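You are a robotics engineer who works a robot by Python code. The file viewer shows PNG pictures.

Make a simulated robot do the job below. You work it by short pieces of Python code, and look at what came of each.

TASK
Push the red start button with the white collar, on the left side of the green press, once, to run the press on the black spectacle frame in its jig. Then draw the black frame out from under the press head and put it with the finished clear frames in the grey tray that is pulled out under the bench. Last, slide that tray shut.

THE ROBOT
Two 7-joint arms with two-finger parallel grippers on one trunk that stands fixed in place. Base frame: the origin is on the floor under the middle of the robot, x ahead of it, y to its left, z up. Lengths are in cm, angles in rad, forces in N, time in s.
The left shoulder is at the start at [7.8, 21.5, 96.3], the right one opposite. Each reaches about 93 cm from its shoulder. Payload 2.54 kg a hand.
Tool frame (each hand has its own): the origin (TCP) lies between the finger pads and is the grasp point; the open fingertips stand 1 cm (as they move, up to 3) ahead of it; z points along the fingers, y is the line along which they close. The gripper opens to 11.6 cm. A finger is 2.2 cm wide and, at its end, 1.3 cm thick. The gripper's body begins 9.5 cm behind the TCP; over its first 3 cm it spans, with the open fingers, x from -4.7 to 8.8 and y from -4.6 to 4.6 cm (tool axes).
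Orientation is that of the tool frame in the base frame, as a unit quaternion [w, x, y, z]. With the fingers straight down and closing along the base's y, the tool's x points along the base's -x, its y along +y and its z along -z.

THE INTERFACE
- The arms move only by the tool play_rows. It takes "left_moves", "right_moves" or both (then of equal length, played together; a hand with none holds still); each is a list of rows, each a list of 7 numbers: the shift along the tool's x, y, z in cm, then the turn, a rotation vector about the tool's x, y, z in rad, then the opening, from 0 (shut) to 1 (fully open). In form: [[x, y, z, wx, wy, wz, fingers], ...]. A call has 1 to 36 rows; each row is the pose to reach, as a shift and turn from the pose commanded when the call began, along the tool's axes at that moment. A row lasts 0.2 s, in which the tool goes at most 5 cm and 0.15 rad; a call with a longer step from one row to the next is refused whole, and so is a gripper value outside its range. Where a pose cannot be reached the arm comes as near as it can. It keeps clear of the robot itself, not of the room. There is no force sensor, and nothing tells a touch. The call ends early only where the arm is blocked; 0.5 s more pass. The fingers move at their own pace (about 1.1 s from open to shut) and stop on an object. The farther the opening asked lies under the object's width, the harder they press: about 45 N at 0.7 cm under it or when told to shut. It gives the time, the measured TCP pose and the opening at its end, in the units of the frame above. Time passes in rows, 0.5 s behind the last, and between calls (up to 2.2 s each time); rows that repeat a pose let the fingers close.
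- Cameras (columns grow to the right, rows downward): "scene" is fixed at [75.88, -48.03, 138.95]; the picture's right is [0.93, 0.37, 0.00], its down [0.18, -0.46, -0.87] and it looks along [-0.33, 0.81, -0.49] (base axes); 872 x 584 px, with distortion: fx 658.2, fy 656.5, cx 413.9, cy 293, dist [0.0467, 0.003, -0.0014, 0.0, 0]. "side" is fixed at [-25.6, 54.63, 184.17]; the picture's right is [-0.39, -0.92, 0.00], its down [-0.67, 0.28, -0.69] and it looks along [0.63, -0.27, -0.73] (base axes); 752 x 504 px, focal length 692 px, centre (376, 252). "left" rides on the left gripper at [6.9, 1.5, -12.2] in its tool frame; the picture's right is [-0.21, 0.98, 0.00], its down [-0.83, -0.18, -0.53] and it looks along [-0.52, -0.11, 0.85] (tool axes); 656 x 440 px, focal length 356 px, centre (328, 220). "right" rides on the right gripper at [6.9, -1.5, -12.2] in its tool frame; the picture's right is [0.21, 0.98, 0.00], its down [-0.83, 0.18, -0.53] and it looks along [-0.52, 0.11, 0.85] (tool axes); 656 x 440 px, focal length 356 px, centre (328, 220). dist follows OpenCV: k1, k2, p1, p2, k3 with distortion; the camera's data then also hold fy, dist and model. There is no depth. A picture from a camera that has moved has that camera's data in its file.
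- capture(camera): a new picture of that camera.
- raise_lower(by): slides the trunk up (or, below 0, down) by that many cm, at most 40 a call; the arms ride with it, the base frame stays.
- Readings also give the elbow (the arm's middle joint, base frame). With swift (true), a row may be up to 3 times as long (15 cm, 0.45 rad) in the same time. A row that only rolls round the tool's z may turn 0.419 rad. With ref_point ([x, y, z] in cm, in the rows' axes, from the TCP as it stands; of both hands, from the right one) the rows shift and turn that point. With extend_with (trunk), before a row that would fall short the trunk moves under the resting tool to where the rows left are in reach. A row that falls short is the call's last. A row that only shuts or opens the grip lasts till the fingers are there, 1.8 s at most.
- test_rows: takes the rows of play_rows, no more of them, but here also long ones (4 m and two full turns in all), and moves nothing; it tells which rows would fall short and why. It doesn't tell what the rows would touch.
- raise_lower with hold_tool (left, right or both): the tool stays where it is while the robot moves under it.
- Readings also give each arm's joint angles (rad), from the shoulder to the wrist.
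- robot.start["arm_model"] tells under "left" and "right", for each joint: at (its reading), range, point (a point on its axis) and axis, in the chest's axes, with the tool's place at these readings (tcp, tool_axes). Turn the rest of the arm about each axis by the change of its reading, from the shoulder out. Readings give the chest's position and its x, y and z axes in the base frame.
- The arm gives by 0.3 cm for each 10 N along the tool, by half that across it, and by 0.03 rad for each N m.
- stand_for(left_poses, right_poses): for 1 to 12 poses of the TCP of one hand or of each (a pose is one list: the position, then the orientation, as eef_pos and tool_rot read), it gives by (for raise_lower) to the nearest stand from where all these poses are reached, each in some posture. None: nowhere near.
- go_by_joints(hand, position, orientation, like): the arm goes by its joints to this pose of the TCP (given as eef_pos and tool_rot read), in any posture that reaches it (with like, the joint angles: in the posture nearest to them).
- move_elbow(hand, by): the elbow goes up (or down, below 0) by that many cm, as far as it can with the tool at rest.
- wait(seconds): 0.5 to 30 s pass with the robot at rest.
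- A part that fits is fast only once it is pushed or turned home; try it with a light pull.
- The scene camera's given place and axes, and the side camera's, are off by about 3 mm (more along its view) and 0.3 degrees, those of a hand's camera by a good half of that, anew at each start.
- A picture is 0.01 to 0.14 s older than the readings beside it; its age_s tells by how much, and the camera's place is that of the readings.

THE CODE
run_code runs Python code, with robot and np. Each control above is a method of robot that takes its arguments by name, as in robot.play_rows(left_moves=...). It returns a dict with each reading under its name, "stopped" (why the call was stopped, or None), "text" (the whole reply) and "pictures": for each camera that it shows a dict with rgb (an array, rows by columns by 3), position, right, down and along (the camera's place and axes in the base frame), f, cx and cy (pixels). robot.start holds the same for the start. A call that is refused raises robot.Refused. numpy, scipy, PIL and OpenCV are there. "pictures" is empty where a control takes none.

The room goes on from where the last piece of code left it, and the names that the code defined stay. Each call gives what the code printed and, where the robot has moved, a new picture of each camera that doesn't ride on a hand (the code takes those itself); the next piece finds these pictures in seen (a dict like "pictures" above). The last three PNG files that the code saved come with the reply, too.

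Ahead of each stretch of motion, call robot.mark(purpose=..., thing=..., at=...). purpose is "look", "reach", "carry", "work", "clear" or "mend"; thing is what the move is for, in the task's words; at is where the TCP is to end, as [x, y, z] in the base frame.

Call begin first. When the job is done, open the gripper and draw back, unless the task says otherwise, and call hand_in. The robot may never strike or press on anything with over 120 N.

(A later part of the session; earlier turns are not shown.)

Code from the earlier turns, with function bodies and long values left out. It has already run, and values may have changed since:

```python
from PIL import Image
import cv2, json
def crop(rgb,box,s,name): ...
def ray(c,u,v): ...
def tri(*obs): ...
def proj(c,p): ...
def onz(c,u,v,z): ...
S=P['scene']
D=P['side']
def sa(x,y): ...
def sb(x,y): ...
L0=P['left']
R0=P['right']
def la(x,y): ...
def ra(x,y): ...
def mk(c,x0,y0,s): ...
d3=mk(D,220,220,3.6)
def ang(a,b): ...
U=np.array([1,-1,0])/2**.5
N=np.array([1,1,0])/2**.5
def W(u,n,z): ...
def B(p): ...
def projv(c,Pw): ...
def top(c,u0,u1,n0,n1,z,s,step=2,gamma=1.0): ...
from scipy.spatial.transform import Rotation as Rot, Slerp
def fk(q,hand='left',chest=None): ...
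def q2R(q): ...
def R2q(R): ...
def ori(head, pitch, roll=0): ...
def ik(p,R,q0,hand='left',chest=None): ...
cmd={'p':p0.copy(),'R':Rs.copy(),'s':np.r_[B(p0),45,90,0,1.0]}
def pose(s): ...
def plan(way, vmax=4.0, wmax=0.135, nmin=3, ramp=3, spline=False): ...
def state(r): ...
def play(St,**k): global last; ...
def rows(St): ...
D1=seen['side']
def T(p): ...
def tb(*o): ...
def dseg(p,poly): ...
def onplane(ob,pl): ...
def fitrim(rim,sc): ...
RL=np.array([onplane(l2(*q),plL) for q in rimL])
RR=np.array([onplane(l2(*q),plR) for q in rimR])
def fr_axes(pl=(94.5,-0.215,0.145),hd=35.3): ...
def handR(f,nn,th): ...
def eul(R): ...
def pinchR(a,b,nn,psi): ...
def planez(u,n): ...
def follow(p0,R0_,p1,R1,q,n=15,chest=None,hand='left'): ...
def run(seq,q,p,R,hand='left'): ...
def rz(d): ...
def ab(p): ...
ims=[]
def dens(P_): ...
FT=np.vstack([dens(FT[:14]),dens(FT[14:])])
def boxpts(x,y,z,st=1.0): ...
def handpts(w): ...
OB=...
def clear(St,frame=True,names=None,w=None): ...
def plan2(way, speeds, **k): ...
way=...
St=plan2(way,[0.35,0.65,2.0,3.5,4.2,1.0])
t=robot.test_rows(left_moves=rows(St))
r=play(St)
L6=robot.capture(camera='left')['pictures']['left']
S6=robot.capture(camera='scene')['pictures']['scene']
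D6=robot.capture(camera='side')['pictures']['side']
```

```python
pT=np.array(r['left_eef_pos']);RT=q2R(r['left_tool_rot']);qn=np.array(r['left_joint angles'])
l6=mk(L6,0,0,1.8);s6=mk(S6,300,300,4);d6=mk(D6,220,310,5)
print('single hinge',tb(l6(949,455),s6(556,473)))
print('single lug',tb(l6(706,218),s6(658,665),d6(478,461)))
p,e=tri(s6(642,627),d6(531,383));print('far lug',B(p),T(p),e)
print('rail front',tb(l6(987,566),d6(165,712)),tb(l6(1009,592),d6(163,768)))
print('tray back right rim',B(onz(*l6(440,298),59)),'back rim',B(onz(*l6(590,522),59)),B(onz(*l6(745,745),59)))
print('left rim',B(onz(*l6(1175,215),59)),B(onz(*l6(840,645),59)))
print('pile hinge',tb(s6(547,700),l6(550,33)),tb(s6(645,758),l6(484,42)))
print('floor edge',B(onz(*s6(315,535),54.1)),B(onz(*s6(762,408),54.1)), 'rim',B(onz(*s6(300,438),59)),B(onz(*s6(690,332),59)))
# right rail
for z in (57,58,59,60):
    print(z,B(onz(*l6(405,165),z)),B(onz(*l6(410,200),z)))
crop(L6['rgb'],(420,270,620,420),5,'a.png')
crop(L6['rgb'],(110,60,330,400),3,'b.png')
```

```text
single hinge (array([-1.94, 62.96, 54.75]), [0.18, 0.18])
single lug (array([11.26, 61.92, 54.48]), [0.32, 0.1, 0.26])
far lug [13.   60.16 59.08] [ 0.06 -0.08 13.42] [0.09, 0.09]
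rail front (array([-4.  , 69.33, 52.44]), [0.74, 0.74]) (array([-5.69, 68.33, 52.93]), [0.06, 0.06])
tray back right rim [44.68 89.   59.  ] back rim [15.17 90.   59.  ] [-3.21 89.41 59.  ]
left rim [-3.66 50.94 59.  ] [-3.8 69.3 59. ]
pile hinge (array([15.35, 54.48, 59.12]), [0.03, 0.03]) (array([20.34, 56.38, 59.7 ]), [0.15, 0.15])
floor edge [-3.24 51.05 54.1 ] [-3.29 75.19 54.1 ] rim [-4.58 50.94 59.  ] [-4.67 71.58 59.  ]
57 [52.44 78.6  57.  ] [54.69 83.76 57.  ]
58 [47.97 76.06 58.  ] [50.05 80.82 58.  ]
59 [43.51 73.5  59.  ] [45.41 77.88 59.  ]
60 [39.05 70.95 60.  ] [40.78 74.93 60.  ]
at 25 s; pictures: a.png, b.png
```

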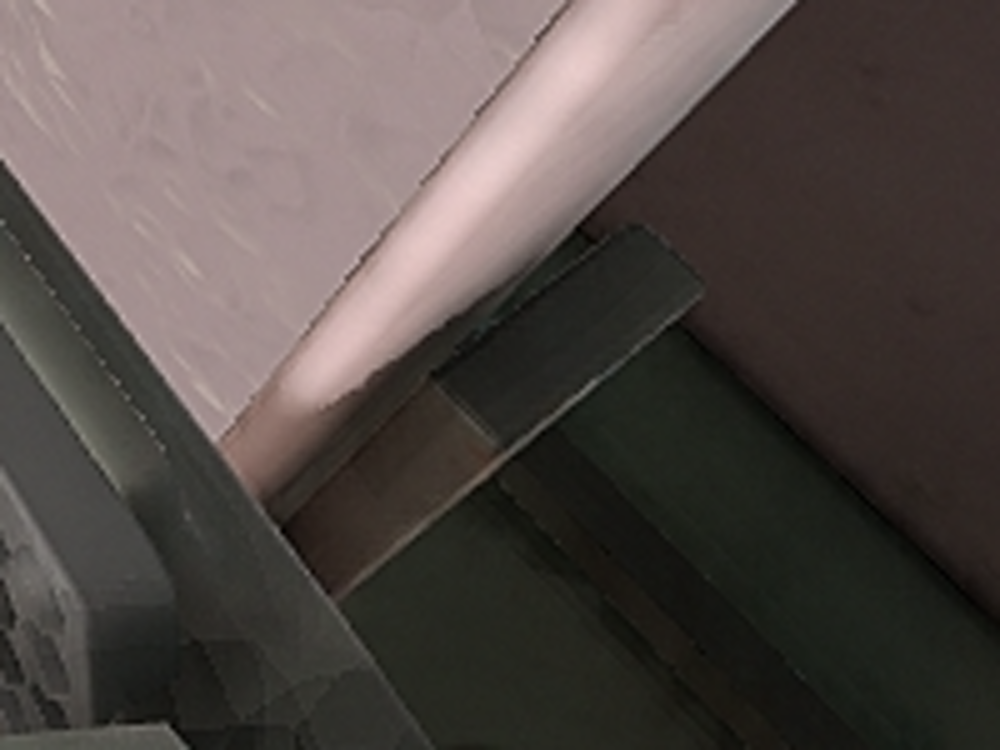

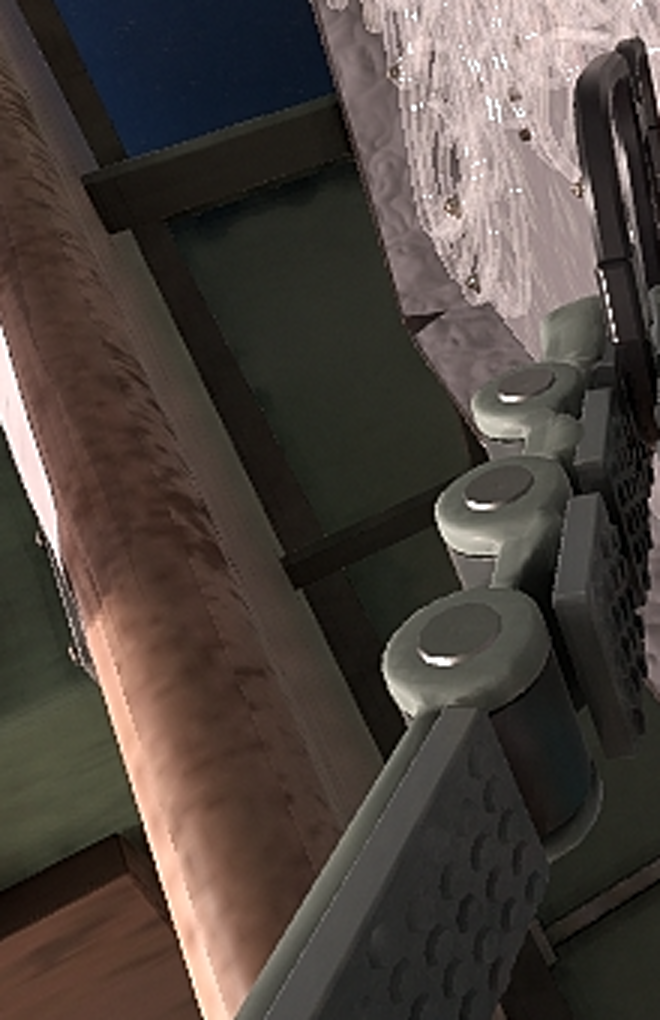

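```python
def tr(St):
    St=np.array(St,float)
    if len(St)>36: St=St[np.linspace(0,len(St)-1,36).round().astype(int)]
    return robot.test_rows(left_moves=rows(St))['text']
def sim(St,q=None):
    q=qn if q is None else q
    for s in St:
        q,e=ik(*pose(np.array(s,float)),q);f_=fk(q)[2]
        print(np.round(s,1),q.round(2),round(e,2),B(f_[3]))
    return q
A1=[[1.6,55.8,61.5,21,29,-90,0],[1.6,55.8,61.5,21,29,-90,0.17]]
A2=[[0.9,55.5,61.5,21,40,-90,0.18],[0.3,55.2,61.6,21,50,-90,0.18],[-0.3,55,62,21,60,-90,0.18]]
A3=[[0.5,54,66,24,58,-90,0.15],[6,48.5,66,33,50,-90,0.05],[13,44.5,62,42,44,-90,0],[16,44,58.5,45,40,-90,0],[16,55,58.3,50,35,-90,0],[16,67,58,55,30,-90,0]]
print(tr(A1+A2));print(tr(A1+A2+A3))
sim(A1+A2+A3)
for s in A1+A2: print(clear([np.array(s,float)],frame=False))
print(clear([np.array(A1[0],float)]))
```

```text
every row is in reach
left hand would fall short: row 7, 8, 9, 10, 11 (row 7: joint 4 at its end (1 is at the shoulder); short by 2.4 cm and 0.07 rad; another posture of the arm reaches the last pose; with extend_with the robot looks for a place from which the rows are in reach)
[  1.6  55.8  61.5  21.   29.  -90.    0. ] [ 1.91  2.1  -2.57  2.12 -0.81  0.16 -2.97] 0.01 [-42.25  31.67  89.36]
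[  1.6  55.8  61.5  21.   29.  -90.    0.2] [ 1.91  2.1  -2.57  2.12 -0.81  0.16 -2.98] 0.0 [-42.25  31.69  89.37]
[  0.9  55.5  61.5  21.   40.  -90.    0.2] [ 1.94  2.12 -2.47  2.19 -1.73  0.39 -2.01] 0.0 [-42.27  31.2   88.73]
[  0.3  55.2  61.6  21.   50.  -90.    0.2] [ 1.92  2.06 -2.39  2.23 -1.9   0.6  -1.76] 0.0 [-41.78  33.25  89.83]
[ -0.3  55.   62.   21.   60.  -90.    0.2] [ 1.9   1.96 -2.3   2.25 -1.92  0.8  -1.62] 0.0 [-40.73  36.23  91.35]
[  0.5  54.   66.   24.   58.  -90.    0.2] [ 1.89  2.01 -2.19  2.35 -1.93  0.88 -1.52] 0.0 [-41.4   34.7   91.05]
[  6.   48.5  66.   33.   50.  -90.    0. ] [ 2.1   2.   -2.57  2.51 -2.43  0.83 -1.  ] 1.36 [-40.18  35.96  88.19]
[ 13.   44.5  62.   42.   44.  -90.    0. ] [-0.44 -0.4   0.31  2.51 -2.86  1.27 -2.17] 1.44 [-8.99  2.88 66.26]
[ 16.   44.   58.5  45.   40.  -90.    0. ] [-0.54 -0.4   0.21  2.4  -2.86  0.98 -2.15] 1.9 [-10.89   0.71  67.66]
[ 16.   55.   58.3  50.   35.  -90.    0. ] [-0.21 -0.4   0.43  2.21 -2.86  1.   -2.2 ] 0.92 [-4.21  7.96 64.25]
[ 16  67  58  55  30 -90   0] [ 0.16 -0.4   0.72  1.94 -2.86  0.95 -2.37] 0.28 [ 3.91 16.69 64.4 ]
{('hand', 'board'): (2.54, 0), ('hand', 'trayL'): (1.84, 0), ('hand', 'trayF'): (3.57, 0)}
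{('hand', 'board'): (2.54, 0), ('hand', 'trayL'): (0.87, 0), ('hand', 'trayF'): (3.04, 0), ('hand', 'floor'): (3.86, 0)}
{('hand', 'board'): (2.67, 0), ('hand', 'trayL'): (0.81, 0), ('hand', 'trayF'): (3.13, 0), ('hand', 'floor'): (3.74, 0)}
{('hand', 'trayL'): (0.61, 0), ('hand', 'trayF'): (3.01, 0), ('hand', 'floor'): (3.85, 0)}
{('hand', 'trayL'): (0.44, 0), ('hand', 'trayF'): (2.92, 0)}
{('hand', 'board'): (2.54, 0), ('hand', 'trayL'): (1.84, 0), ('hand', 'trayF'): (3.57, 0), ('frame', 'trayF'): (3.17, 0), ('frame', 'floor'): (0.63, 0), ('frame', 'pile'): (1.25, 0)}
at 25 s; pictures: scene, side
```

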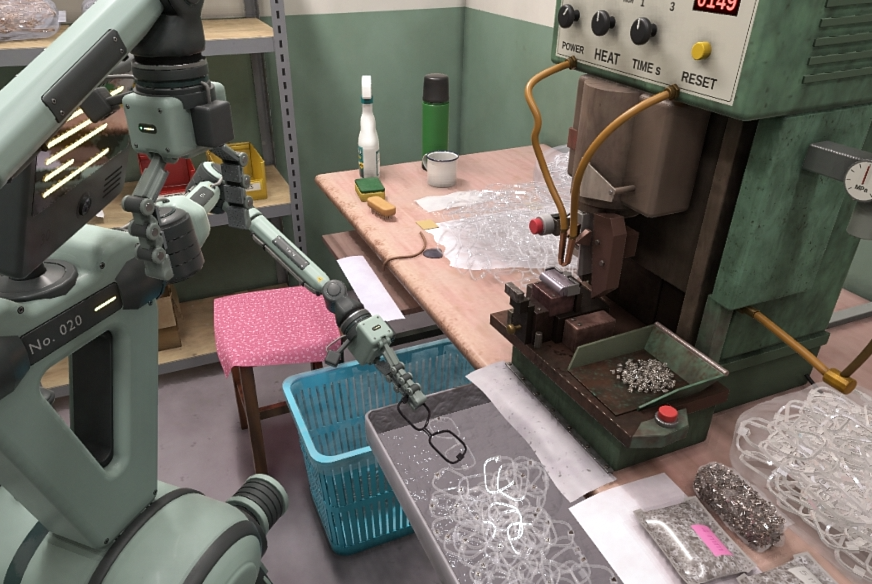

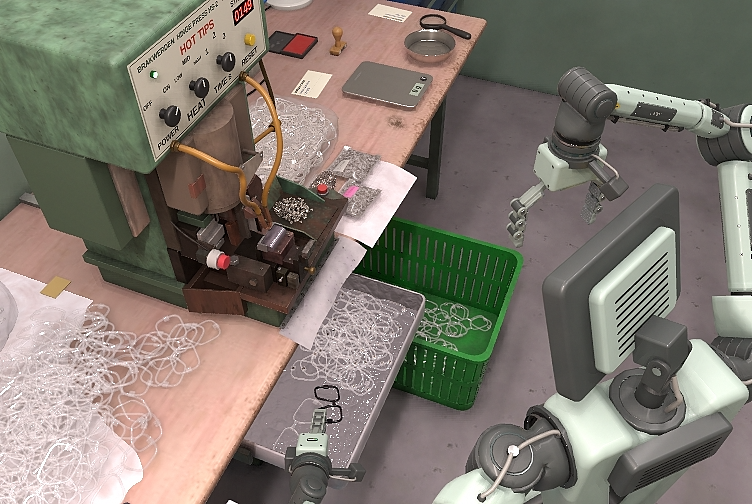

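```python
A1=[[1.9,55.8,61.4,21,29,-90,0],[1.9,55.8,61.4,21,29,-90,0.17]]
A2=[[1.3,55.6,61.6,21,40,-90,0.17],[0.7,55.3,61.9,21,50,-90,0.17],[0.1,55.1,62.4,21,60,-90,0.17]]
for s in A1+A2: print(clear([np.array(s,float)],frame=False))
for roll in (-90,-125):
  for hd,pt in ((30,32),(38,30),(35,42)):
    A3=[[1.5,53,64.5,18,50,-90,0.1],[6,47.5,64,12,36,(roll-90)/2,0.0],[11,44.3,61,(12+hd)/2,pt,roll,0],[14,44.5,58,hd,pt,roll,0],[14,55,58,hd+8,30,roll,0],[14,68,58,hd+15,28,roll,0]]
    print(roll,hd,pt,tr(A1+A2+A3))
q=sim(A1+A2+A3)
```

```text
{('hand', 'board'): (2.63, 0), ('hand', 'trayL'): (1.93, 0), ('hand', 'trayF'): (3.34, 0)}
{('hand', 'board'): (2.63, 0), ('hand', 'trayL'): (0.99, 0), ('hand', 'trayF'): (2.99, 0), ('hand', 'floor'): (3.76, 0)}
{('hand', 'board'): (2.78, 0), ('hand', 'trayL'): (1.23, 0), ('hand', 'trayF'): (3.29, 0), ('hand', 'floor'): (3.89, 0)}
{('hand', 'trayL'): (1.15, 0), ('hand', 'trayF'): (3.22, 0)}
{('hand', 'trayL'): (0.97, 0), ('hand', 'trayF'): (3.13, 0)}
-90 30 32 every row is in reach
-90 38 30 every row is in reach
-90 35 42 left hand would fall short: row 9, 10, 11 (row 9: joint 1, 4 at its end (1 is at the shoulder); short by 3.7 cm and 0.175 rad; another posture of the arm reaches the last pose; with extend_with the robot looks for a place from which the rows are in reach)
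-125 30 32 every row is in reach
-125 38 30 every row is in reach
-125 35 42 every row is in reach
[  1.9  55.8  61.4  21.   29.  -90.    0. ] [ 1.89  2.08 -2.57  2.12 -0.77  0.14 -3.  ] 0.11 [-42.11  32.34  89.77]
[  1.9  55.8  61.4  21.   29.  -90.    0.2] [ 1.89  2.08 -2.57  2.12 -0.77  0.14 -3.  ] 0.11 [-42.11  32.34  89.77]
[  1.3  55.6  61.6  21.   40.  -90.    0.2] [ 1.11  1.85 -1.92  2.19 -0.58 -0.04 -2.95] 0.0 [-39.09  39.61  99.36]
[  0.7  55.3  61.9  21.   50.  -90.    0.2] [ 0.16  1.91 -1.04  2.24 -0.3  -0.11 -3.  ] 0.0 [-33.87  44.03 106.5 ]
[  0.1  55.1  62.4  21.   60.  -90.    0.2] [-0.28  2.12 -0.65  2.26 -0.17 -0.11 -2.9 ] 0.0 [-26.76  46.72 112.59]
[  1.5  53.   64.5  18.   50.  -90.    0.1] [ 0.14  1.99 -1.    2.32 -0.4  -0.1  -2.89] 0.0 [-33.25  43.26 109.32]
[   6.    47.5   64.    12.    36.  -107.5    0. ] [ 0.36  1.82 -1.32  2.37 -1.21 -0.28 -2.06] 0.01 [-35.41  43.59 103.1 ]
[  11.    44.3   61.    23.5   42.  -125.     0. ] [ 0.42  1.53 -1.34  2.48 -0.22 -0.68 -2.67] 0.0 [-33.13  46.62  93.57]
[  14.    44.5   58.    35.    42.  -125.     0. ] [ 0.41  1.28 -1.34  2.42 -0.22 -1.   -2.62] 0.0 [-29.36  47.64  85.67]
[  14   55   58   43   30 -125    0] [ 0.39  1.3  -1.27  2.2  -0.48 -0.89 -2.33] 0.0 [-29.89  47.55  86.42]
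[  14   68   58   50   28 -125    0] [ 0.51  1.28 -1.2   1.92 -0.35 -0.71 -2.31] 0.0 [-28.45  48.54  86.34]
at 25 s; pictures: scene, side
```

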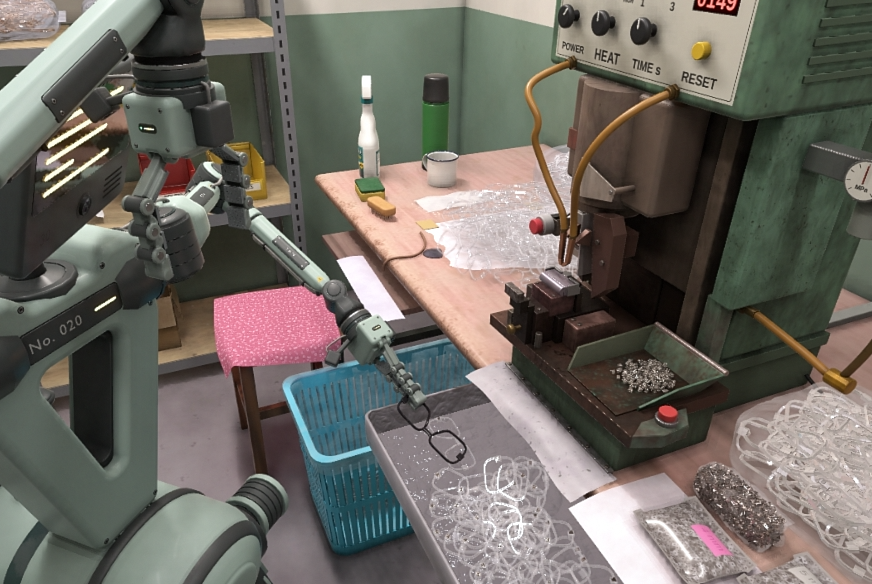

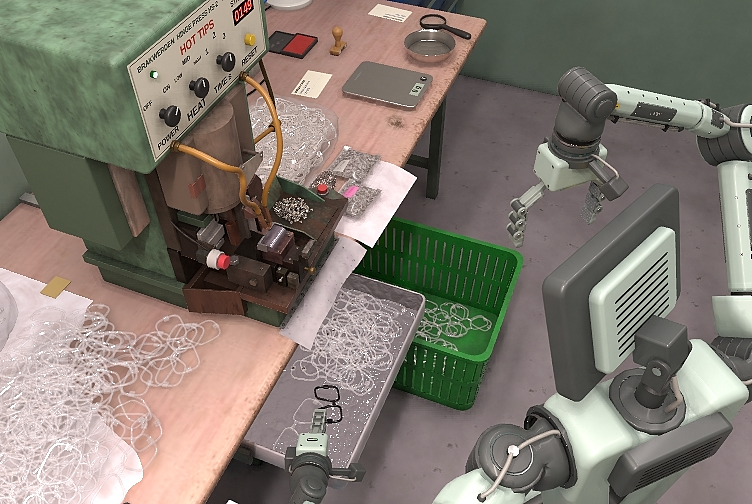

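```python
St=plan([A1[0]],vmax=1.4,ramp=2)
print(tr(St))
robot.mark(purpose='carry',thing='black spectacle frame, into the grey tray',at=[float(x) for x in W(1.9,55.8,61.4)])
r=play(St)
assert r['stopped'] is None
robot.mark(purpose='clear',thing='black spectacle frame',at=[float(x) for x in W(1.9,55.8,61.4)])
r=play(np.array([A1[1]],float))
L7=robot.capture(camera='left')['pictures']['left']
S7=robot.capture(camera='scene')['pictures']['scene']
D7=robot.capture(camera='side')['pictures']['side']
crop(L7['rgb'],(0,0,656,440),1.6,'a.png')
crop(S7['rgb'],(320,330,540,520),4.5,'b.png')
crop(D7['rgb'],(240,340,400,504),5,'c.png')
```

```text
every row is in reach
t 26.3 stopped None B [ 1.88 55.92 61.48] err [-0.02  0.12  0.08] rot err [-0.004  0.    -0.003] w 0.44 q [1.894, 2.075, -2.56, 2.122, -0.789, 0.136, -2.978] elbow [-42.07  32.26  89.85] trunk [-20.0, 8.9]

t 27.2 stopped None B [ 1.88 55.92 61.48] err [-0.02  0.12  0.08] rot err [-0.004  0.    -0.003] w 2.01 q [1.894, 2.073, -2.56, 2.122, -0.791, 0.136, -2.976] elbow [-42.07  32.26  89.85] trunk [-20.0, 8.9]
at 27 s; pictures: scene, side, a.png, b.png, c.png
```

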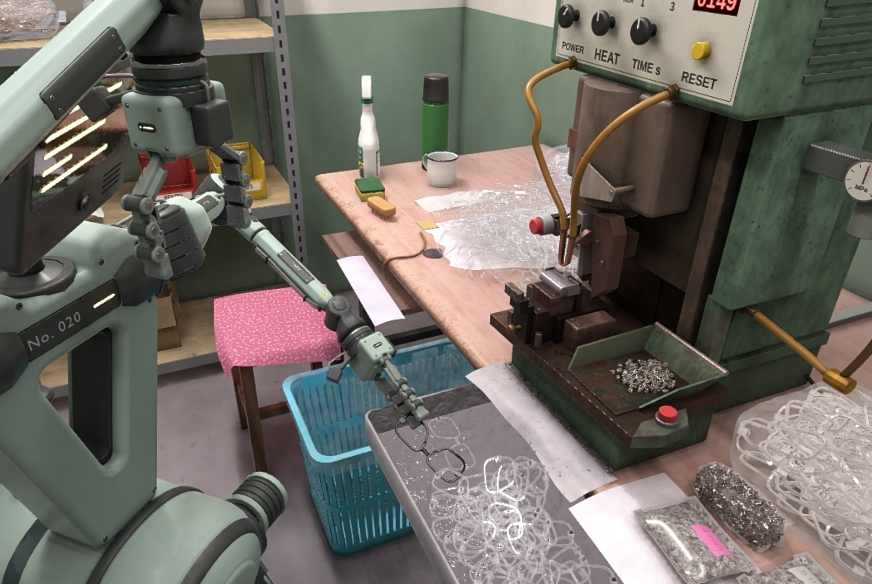

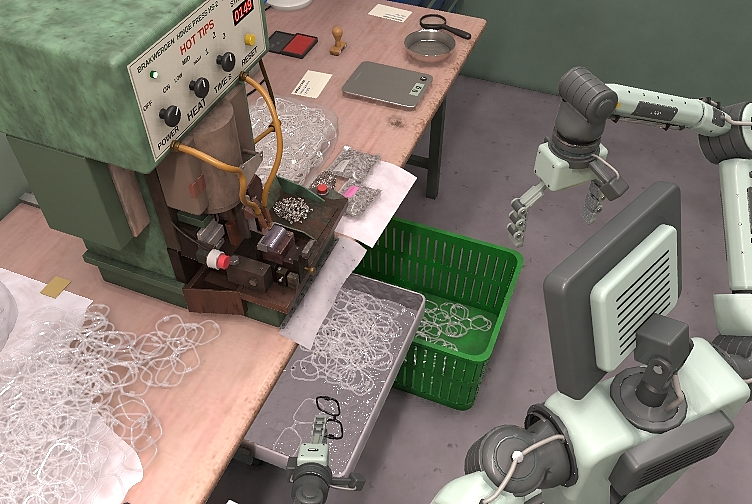

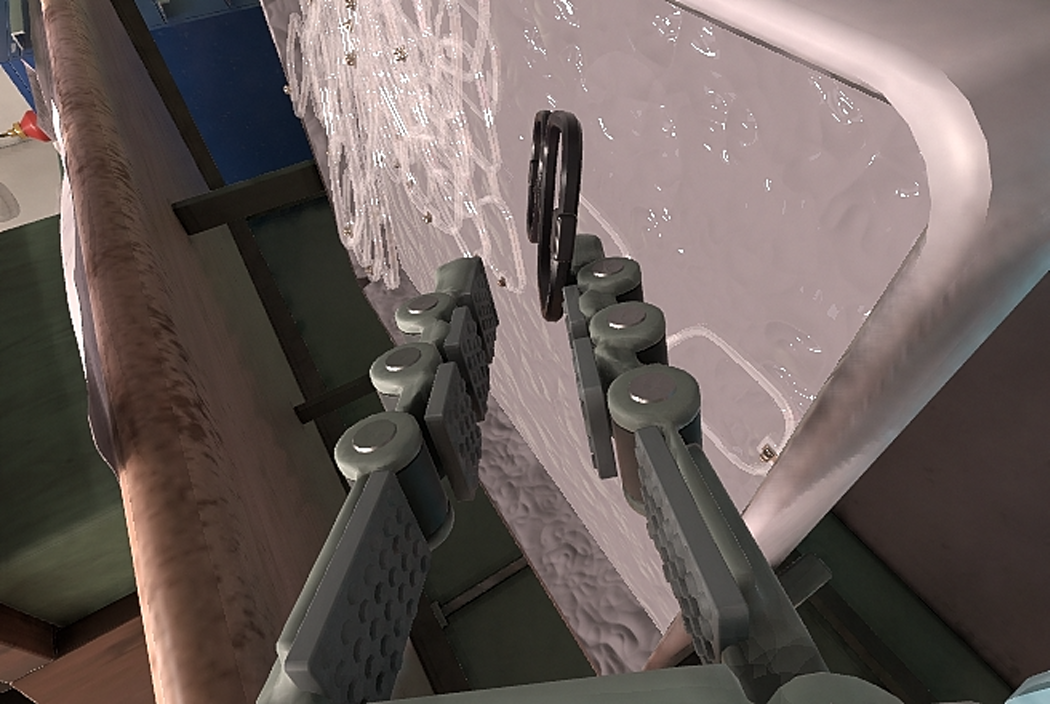

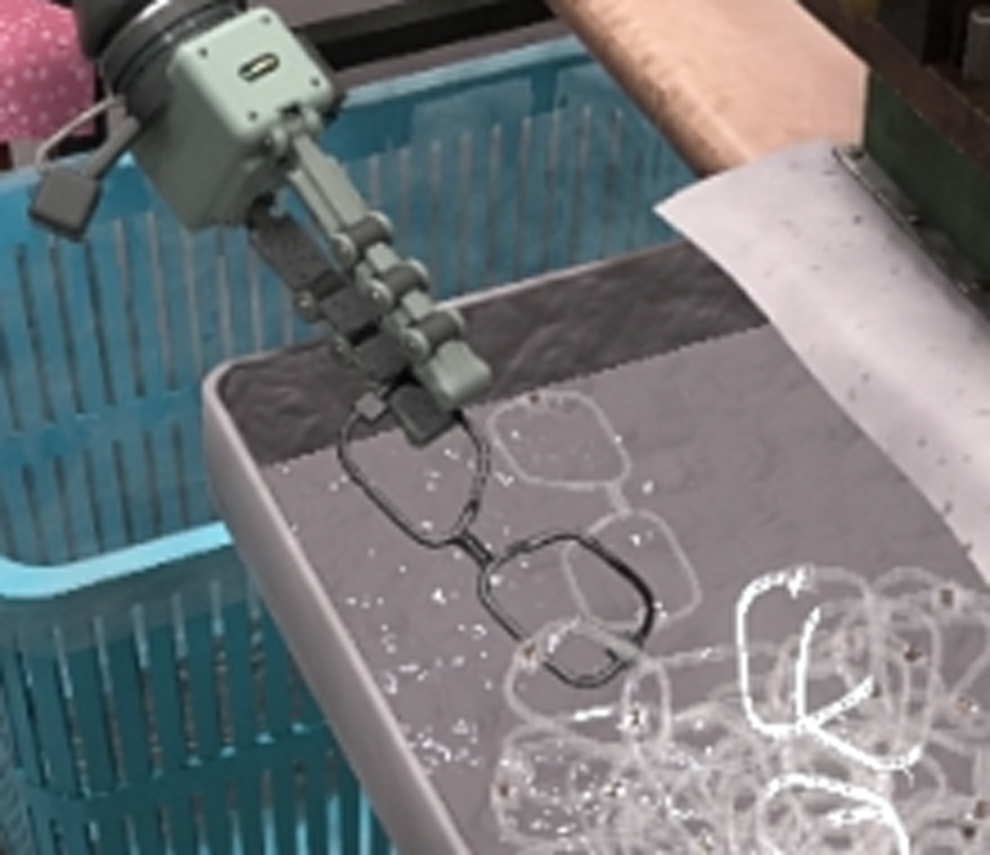

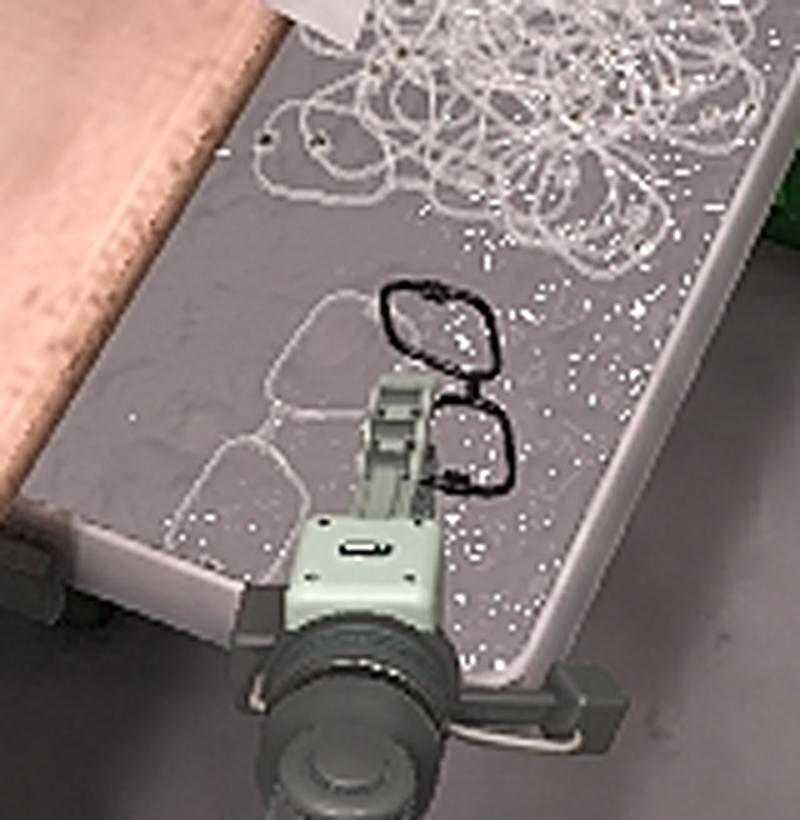

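```python
St=plan(A2,wmax=0.11,ramp=2);print(St.round(1));t=tr(St);print(t)
assert 'every row' in t
robot.mark(purpose='clear',thing='black spectacle frame',at=[float(x) for x in W(0.1,55.1,62.4)])
r=play(St)
L8=robot.capture(camera='left')['pictures']['left']
S8=robot.capture(camera='scene')['pictures']['scene']
D8=robot.capture(camera='side')['pictures']['side']
crop(L8['rgb'],(0,0,656,440),1.6,'a.png')
crop(S8['rgb'],(320,330,540,520),4.5,'b.png')
crop(D8['rgb'],(240,340,400,504),5,'c.png')
```

```text
[[  1.7  55.8  61.4  21.   32.1 -90.    0.2]
 [  1.4  55.6  61.6  21.   38.3 -90.    0.2]
 [  1.   55.5  61.7  21.   44.5 -90.    0.2]
 [  0.7  55.3  61.9  21.   50.7 -90.    0.2]
 [  0.3  55.2  62.2  21.   56.9 -90.    0.2]
 [  0.1  55.1  62.4  21.   60.  -90.    0.2]]
every row is in reach
t 29.5 stopped None B [ 0.19 54.92 62.42] err [ 0.09 -0.18  0.02] rot err [0.004 0.002 0.001] w 2.01 q [-0.279, 2.117, -0.649, 2.257, -0.143, -0.112, -2.936] elbow [-26.77  46.58 112.34] trunk [-20.0, 8.9]
at 30 s; pictures: scene, side, a.png, b.png, c.png
```

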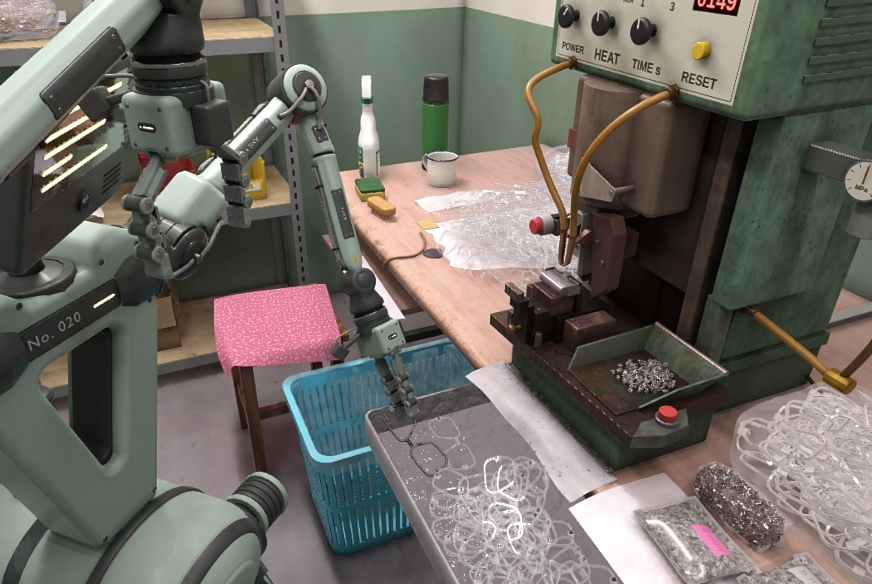

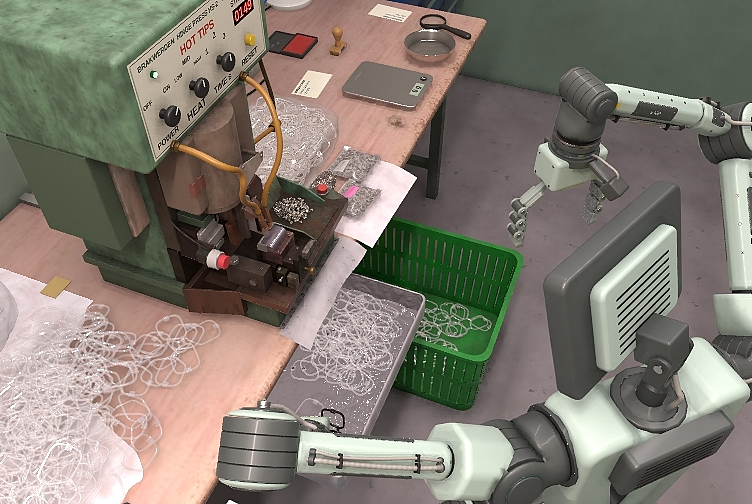

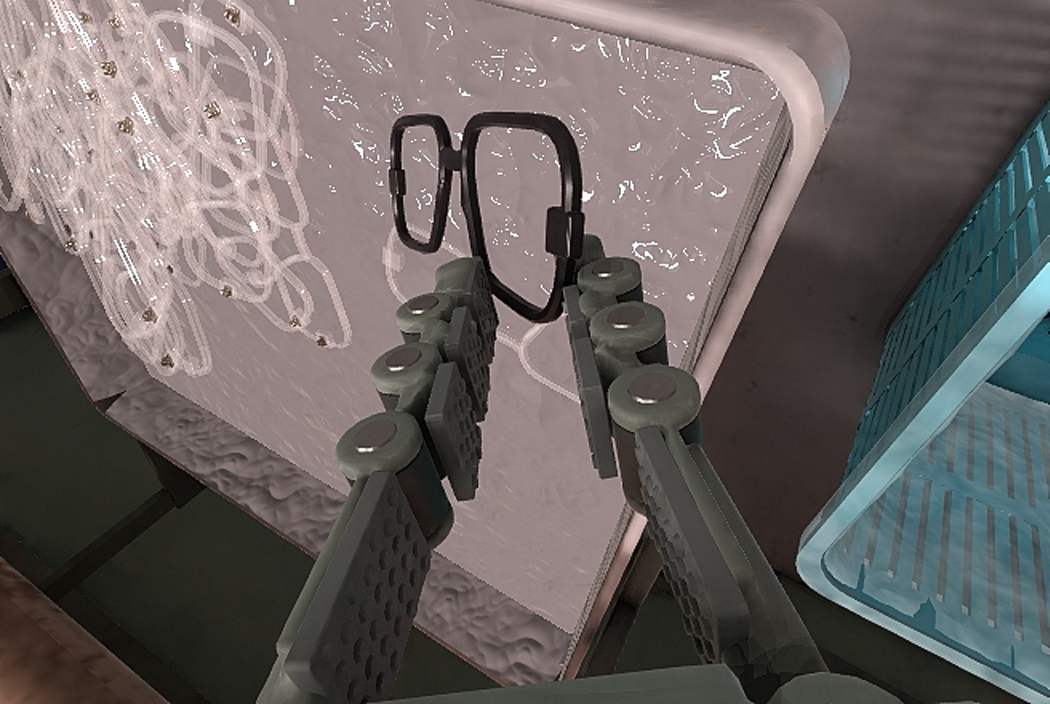

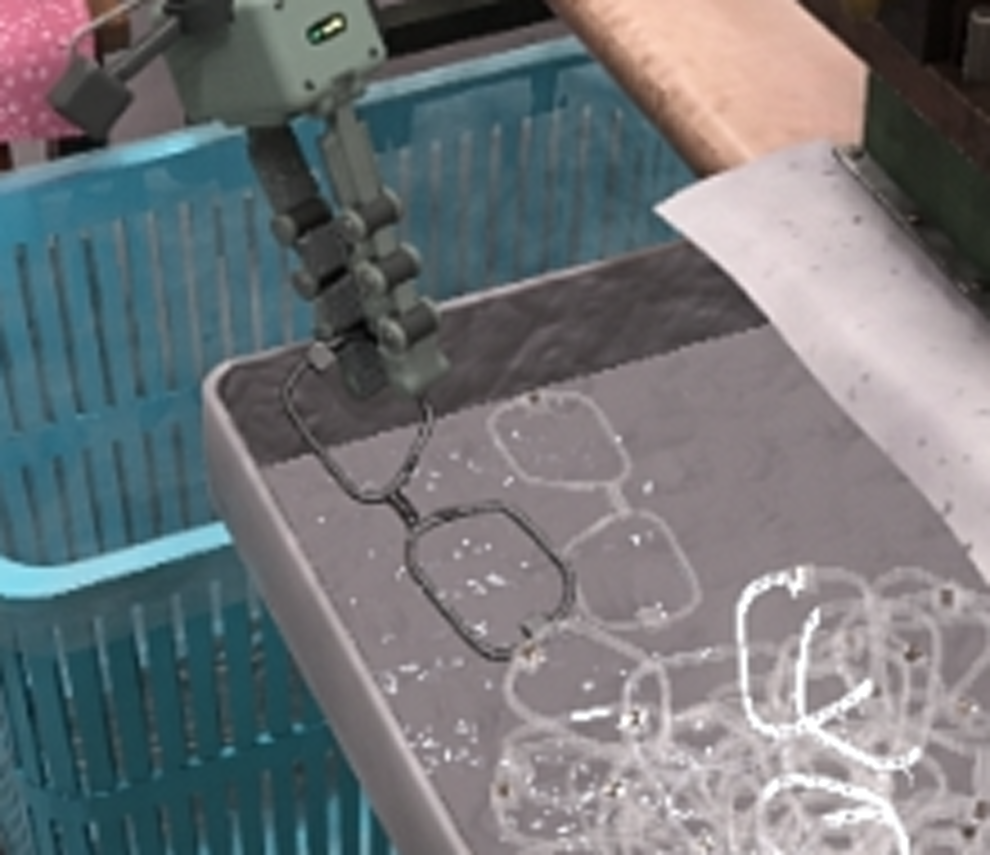

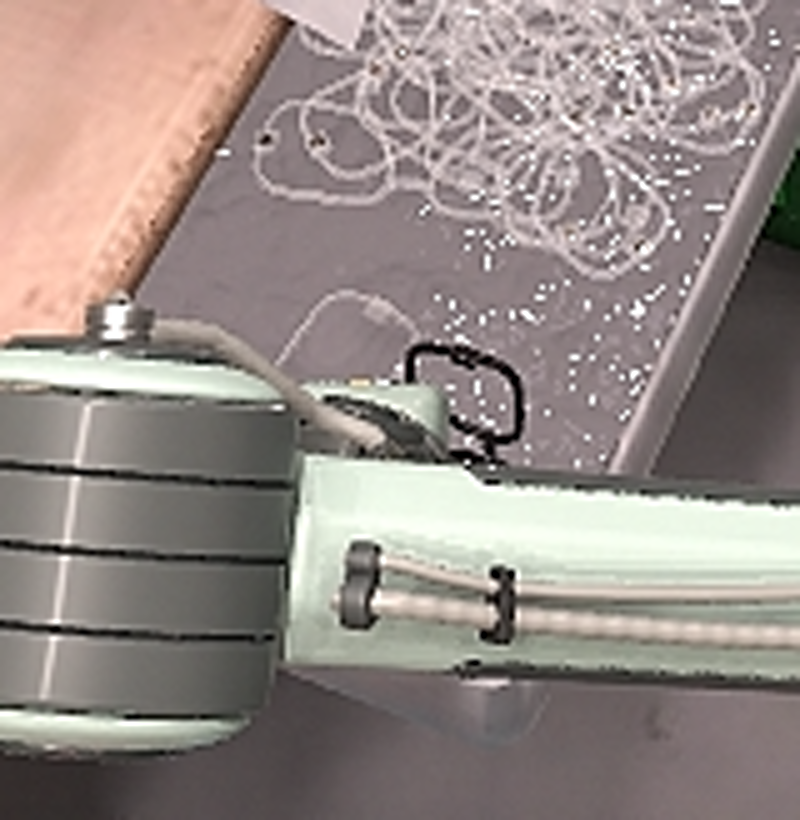

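```python
pT=np.array(r['left_eef_pos']);RT=q2R(r['left_tool_rot']);qn=np.array(r['left_joint angles'])
def zoom(c,x0,y0,w,h,s,g=0.6):
    im=cv2.resize(c['rgb'][y0:y0+h,x0:x0+w],None,fx=s,fy=s,interpolation=cv2.INTER_CUBIC)
    return (255*(im/255.)**g).astype('u1')
x0,y0,s=270,110,7
a=zoom(L8,x0,y0,140,130,s)
for zz in (-0.5,0,0.5,2.5):
    for xx in (-1.1,1.1):
        x,y=(proj(L8,pT+RT@[xx,1.06,zz])-[x0,y0]+.5)*s-.5;cv2.circle(a,(int(x),int(y)),3,(255,0,0),-1)
Image.fromarray(a).save('a.png')
Image.fromarray(zoom(L7,x0,y0,140,130,s)).save('b.png')
Image.fromarray(zoom(S8,372,380,64,64,14)).save('c.png')
l8=mk(L8,0,0,1.6);s8=mk(S8,320,330,4.5)
p,e=tri(l8(558,230),s8(320,354));print('near lug',B(p),T(p),e)
p,e=tri(l8(397,181),s8(535,637));print('far lug',B(p),T(p),e)
```

```text
near lug [-0.09 52.42 62.03] [ 2.24  1.2  -0.24] [0.09, 0.09]
far lug [10.58 57.3  54.62] [ 1.46 -5.2  12.05] [0.12, 0.12]
at 30 s; pictures: a.png, b.png, c.png
```

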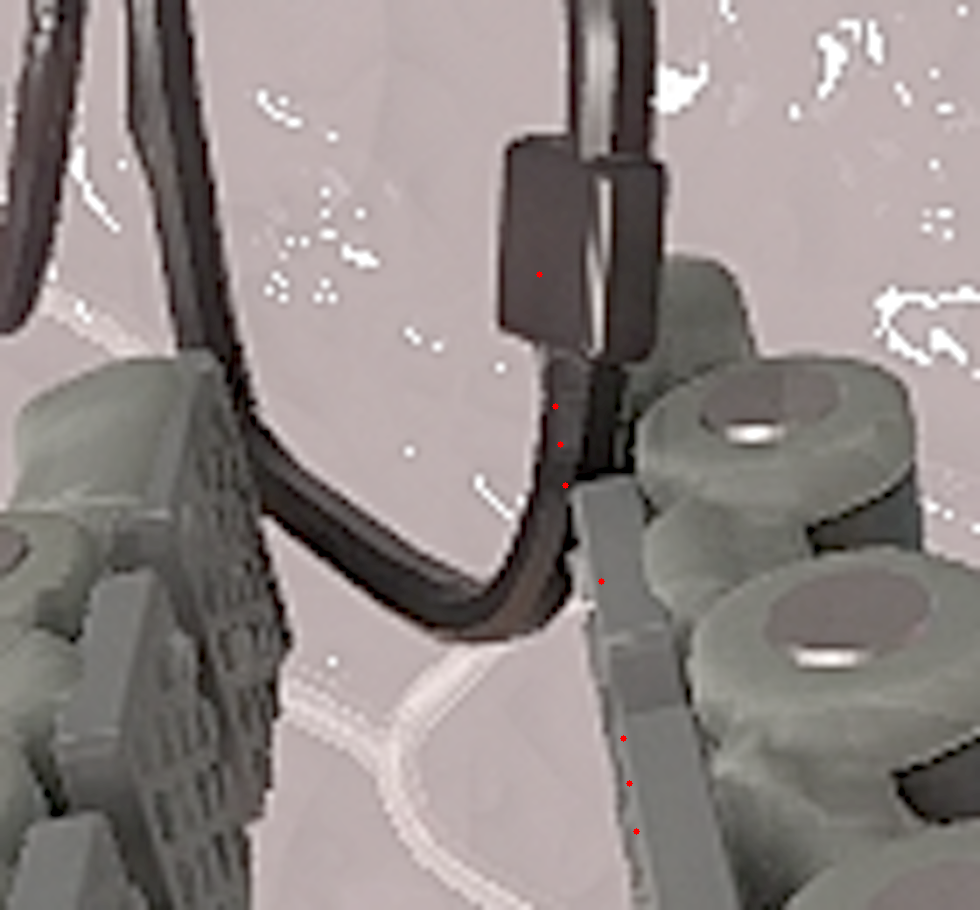

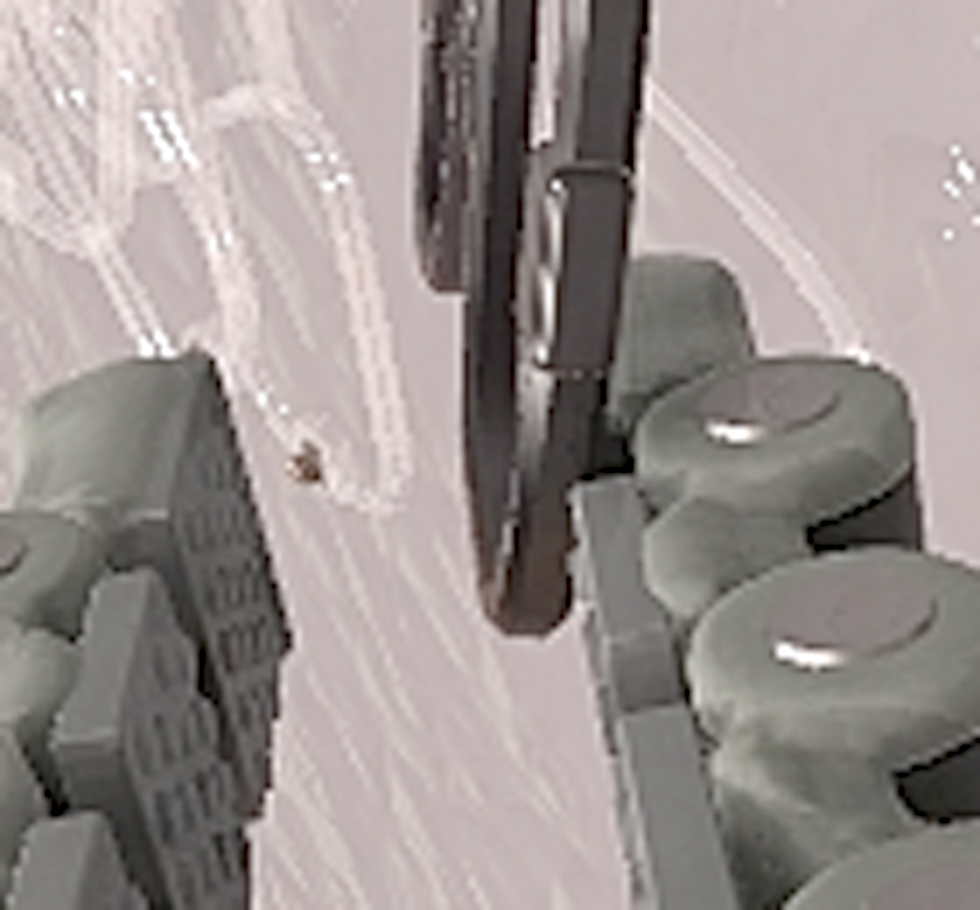

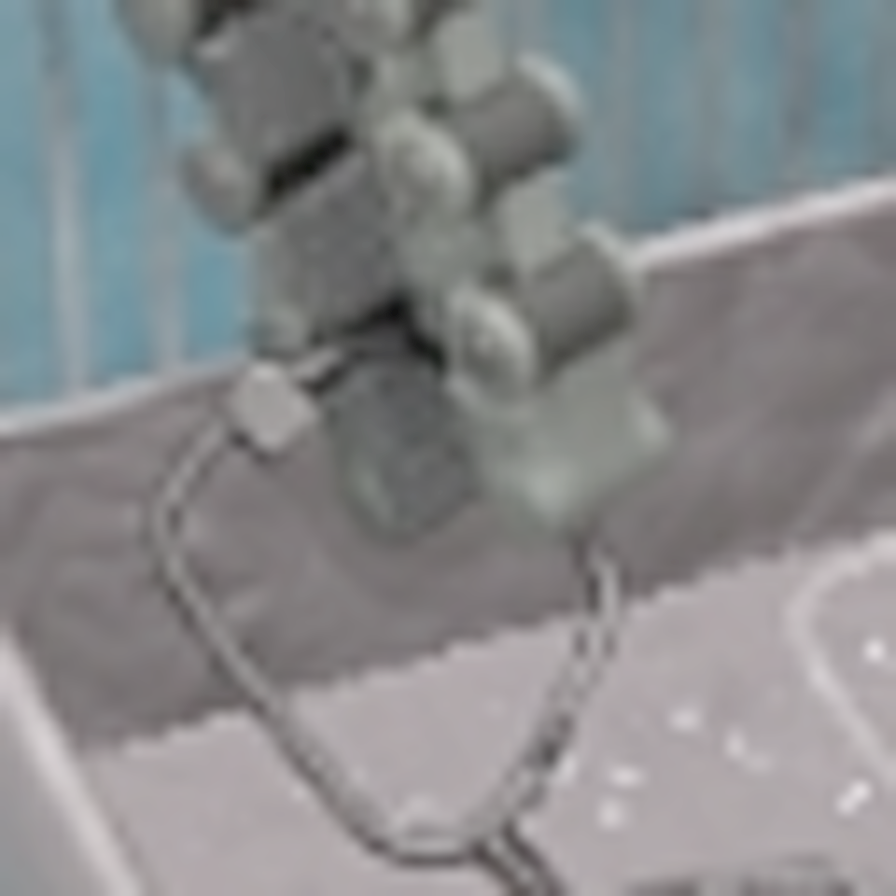

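```python
def cpt(w): return np.array([1.0,w/2+0.1,-0.05])
c0=B(pose(cmd['s'])[0]+pose(cmd['s'])[1]@cpt(2.0));print('contact',c0)
def viaC(c,hd,pt,ro,g,back=0):
    R=ori(hd,pt,ro);p=W(*c)-R@cpt(g*11.6)-back*R[:,2]
    return [*B(p),hd,pt,ro,g]
way=[viaC(c0+[0.9,0.2,-1.4],21,60,-100,0.26),viaC([2.0,54.3,58.9],21,60,-130,0.32),viaC([2.4,54.4,58.6],21,60,-170,0.32),viaC([2.4,54.4,58.6],21,60,-180,0.32,1.2),viaC([2.4,54.4,58.6],21,59,-180,0.32,4.5)]
St=plan(way,vmax=1.3,wmax=0.14,ramp=2);print(len(St))
for s in St:
    p,R=pose(s);print(s.round(2),B(p+R@cpt(s[6]*11.6)),clear([s],frame=False,w=s[6]*11.6))
print(tr(St))
A3=[[6,49,65,14,40,-160,0.1],[11,44.3,61,22,35,-140,0],[14,44.5,58,35,33,-125,0],[14,55,58,43,30,-125,0],[14,68,58,50,28,-125,0]]
print(tr(np.vstack([St,A3])))
q=sim(np.vstack([St,A3]))
```

```text
contact [-0.45 53.82 61.89]
16
[  0.49  55.29  61.97  21.    60.   -93.02   0.2 ] [-0.14 53.9  61.4 ] {('hand', 'trayL'): (0.93, 0), ('hand', 'trayF'): (3.09, 0)}
[   1.16   55.65   61.14   21.     60.   -100.08    0.26] [ 0.45 54.02 60.48] {('hand', 'trayL'): (0.89, 0), ('hand', 'trayF'): (2.83, 0), ('hand', 'floor'): (3.3, 0)}
[   1.5    55.94   60.53   21.     60.   -107.6     0.29] [ 0.9  54.12 59.89] {('hand', 'bench'): (3.56, 0), ('hand', 'trayL'): (0.86, 0), ('hand', 'trayF'): (2.61, 0), ('hand', 'floor'): (2.59, 0)}
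[   1.76   56.2    60.02   21.     60.   -115.12    0.3 ] [ 1.32 54.22 59.43] {('hand', 'bench'): (3.3, 0), ('hand', 'trayL'): (0.96, 0), ('hand', 'trayF'): (2.44, 0), ('hand', 'floor'): (2.03, 0)}
[   1.93   56.39   59.6    21.     60.   -122.64    0.32] [ 1.7  54.28 59.1 ] {('hand', 'bench'): (3.33, 0), ('hand', 'trayL'): (1.16, 0), ('hand', 'trayF'): (2.31, 0), ('hand', 'floor'): (1.62, 0)}
[   1.99   56.46   59.27   21.     60.   -130.16    0.32] [ 2.01 54.3  58.89] {('hand', 'bench'): (3.58, 0), ('hand', 'trayL'): (1.34, 0), ('hand', 'trayF'): (2.19, 0), ('hand', 'floor'): (1.35, 0)}
[   1.95   56.45   58.99   21.     60.   -137.67    0.32] [ 2.22 54.28 58.74] {('hand', 'bench'): (3.92, 0), ('hand', 'trayL'): (1.6, 0), ('hand', 'trayF'): (2.1, 0), ('hand', 'floor'): (1.16, 0)}
[   1.85   56.42   58.72   21.     60.   -145.19    0.32] [ 2.37 54.29 58.62] {('hand', 'trayL'): (1.79, 0), ('hand', 'trayF'): (2.06, 0), ('hand', 'floor'): (1.0, 0)}
[   1.7    56.37   58.49   21.     60.   -152.71    0.32] [ 2.45 54.31 58.53] {('hand', 'trayL'): (2.03, 0), ('hand', 'trayF'): (2.08, 0), ('hand', 'floor'): (0.91, 0)}
[   1.49   56.3    58.32   21.     60.   -160.23    0.32] [ 2.47 54.34 58.5 ] {('hand', 'trayL'): (2.3, 0), ('hand', 'trayF'): (1.96, 0), ('hand', 'floor'): (0.9, 0)}
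[   1.23   56.2    58.24   21.     60.   -167.75    0.32] [ 2.43 54.38 58.56] {('hand', 'trayL'): (1.7, 0), ('hand', 'trayF'): (1.73, 0), ('hand', 'floor'): (1.0, 0)}
[   0.87   56.01   58.46   21.     60.   -175.27    0.32] [ 2.25 54.36 58.92] {('hand', 'trayL'): (0.99, 0), ('hand', 'trayF'): (1.55, 0), ('hand', 'floor'): (1.41, 0)}
[   0.21   55.65   59.29   21.     59.99 -180.      0.32] [ 1.7  54.12 59.83] {('hand', 'trayL'): (0.55, 0), ('hand', 'trayF'): (1.4, 0), ('hand', 'floor'): (2.37, 0)}
[  -0.43   55.37   60.29   21.     59.72 -180.      0.32] [ 1.06 53.84 60.83] {('hand', 'trayL'): (0.46, 0), ('hand', 'trayF'): (1.31, 0), ('hand', 'floor'): (3.37, 0)}
[  -0.98   55.17   61.35   21.     59.26 -180.      0.32] [ 0.49 53.64 61.91] {('hand', 'trayL'): (0.82, 0), ('hand', 'trayF'): (1.45, 0)}
[  -1.24   55.1    61.9    21.     59.   -180.      0.32] [ 0.24 53.57 62.46] {('hand', 'trayL'): (1.17, 0), ('hand', 'trayF'): (1.77, 0)}
every row is in reach
every row is in reach
[  0.5  55.3  62.   21.   60.  -93.    0.2] [-0.32  2.11 -0.62  2.24 -0.14 -0.12 -2.87] 0.0 [-26.49  47.17 112.13]
[   1.2   55.7   61.1   21.    60.  -100.1    0.3] [-0.38  2.1  -0.56  2.22 -0.1  -0.14 -2.79] 0.0 [-26.04  47.96 111.24]
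[   1.5   55.9   60.5   21.    60.  -107.6    0.3] [-0.42  2.08 -0.52  2.2  -0.06 -0.14 -2.7 ] 0.0 [-25.93  48.4  110.52]
[   1.8   56.2   60.    21.    60.  -115.1    0.3] [-0.45  2.06 -0.49  2.19 -0.01 -0.15 -2.62] 0.0 [-25.9   48.73 109.89]
[   1.9   56.4   59.6   21.    60.  -122.6    0.3] [-0.47  2.05 -0.47  2.18  0.04 -0.15 -2.55] 0.0 [-25.97  48.95 109.33]
[   2.    56.5   59.3   21.    60.  -130.2    0.3] [-0.48  2.04 -0.46  2.17  0.09 -0.15 -2.47] 0.0 [-26.17  49.04 108.86]
[   2.    56.4   59.    21.    60.  -137.7    0.3] [-0.48  2.02 -0.45  2.17  0.14 -0.16 -2.4 ] 0.0 [-26.49  49.05 108.41]
[   1.9   56.4   58.7   21.    60.  -145.2    0.3] [-0.47  2.   -0.46  2.16  0.19 -0.16 -2.33] 0.0 [-26.87  49.   107.96]
[   1.7   56.4   58.5   21.    60.  -152.7    0.3] [-0.46  1.99 -0.46  2.16  0.24 -0.16 -2.27] 0.0 [-27.32  48.9  107.55]
[   1.5   56.3   58.3   21.    60.  -160.2    0.3] [-0.44  1.97 -0.48  2.16  0.29 -0.17 -2.2 ] 0.0 [-27.8   48.73 107.19]
[   1.2   56.2   58.2   21.    60.  -167.7    0.3] [-0.42  1.95 -0.5   2.16  0.34 -0.17 -2.13] 0.0 [-28.31  48.49 106.92]
[   0.9   56.    58.5   21.    60.  -175.3    0.3] [-0.36  1.95 -0.55  2.17  0.39 -0.17 -2.06] 0.0 [-28.86  48.09 106.99]
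[   0.2   55.6   59.3   21.    60.  -180.     0.3] [-0.28  1.96 -0.63  2.19  0.41 -0.16 -2.  ] 0.0 [-29.39  47.36 107.86]
[  -0.4   55.4   60.3   21.    59.7 -180.     0.3] [-0.2   1.99 -0.71  2.22  0.39 -0.14 -1.99] 0.0 [-29.78  46.57 108.95]
[  -1.    55.2   61.4   21.    59.3 -180.     0.3] [-0.13  2.02 -0.78  2.24  0.37 -0.12 -1.98] 0.0 [-30.2  45.7 110. ]
[  -1.2   55.1   61.9   21.    59.  -180.     0.3] [-0.1   2.03 -0.81  2.25  0.36 -0.1  -1.97] 0.0 [-30.38  45.26 110.53]
[   6.    49.    65.    14.    40.  -160.     0.1] [ 0.62  1.84 -1.45  2.39 -0.41 -0.16 -1.87] 0.01 [-36.89  41.97 102.62]
[  11.    44.3   61.    22.    35.  -140.     0. ] [ 0.52  1.54 -1.54  2.44 -0.6  -0.64 -2.13] 0.0 [-33.28  46.51  93.79]
[  14.    44.5   58.    35.    33.  -125.     0. ] [ 0.5   1.27 -1.57  2.38 -0.57 -1.02 -2.38] 0.0 [-28.83  48.09  85.84]
[  14.   55.   58.   43.   30. -125.    0.] [ 0.58  1.31 -1.48  2.2  -0.49 -0.91 -2.27] 0.0 [-28.99  48.57  87.49]
[  14.   68.   58.   50.   28. -125.    0.] [ 0.69  1.29 -1.41  1.92 -0.37 -0.73 -2.23] 0.0 [-27.73  49.45  87.67]
at 30 s; pictures: scene, side
```

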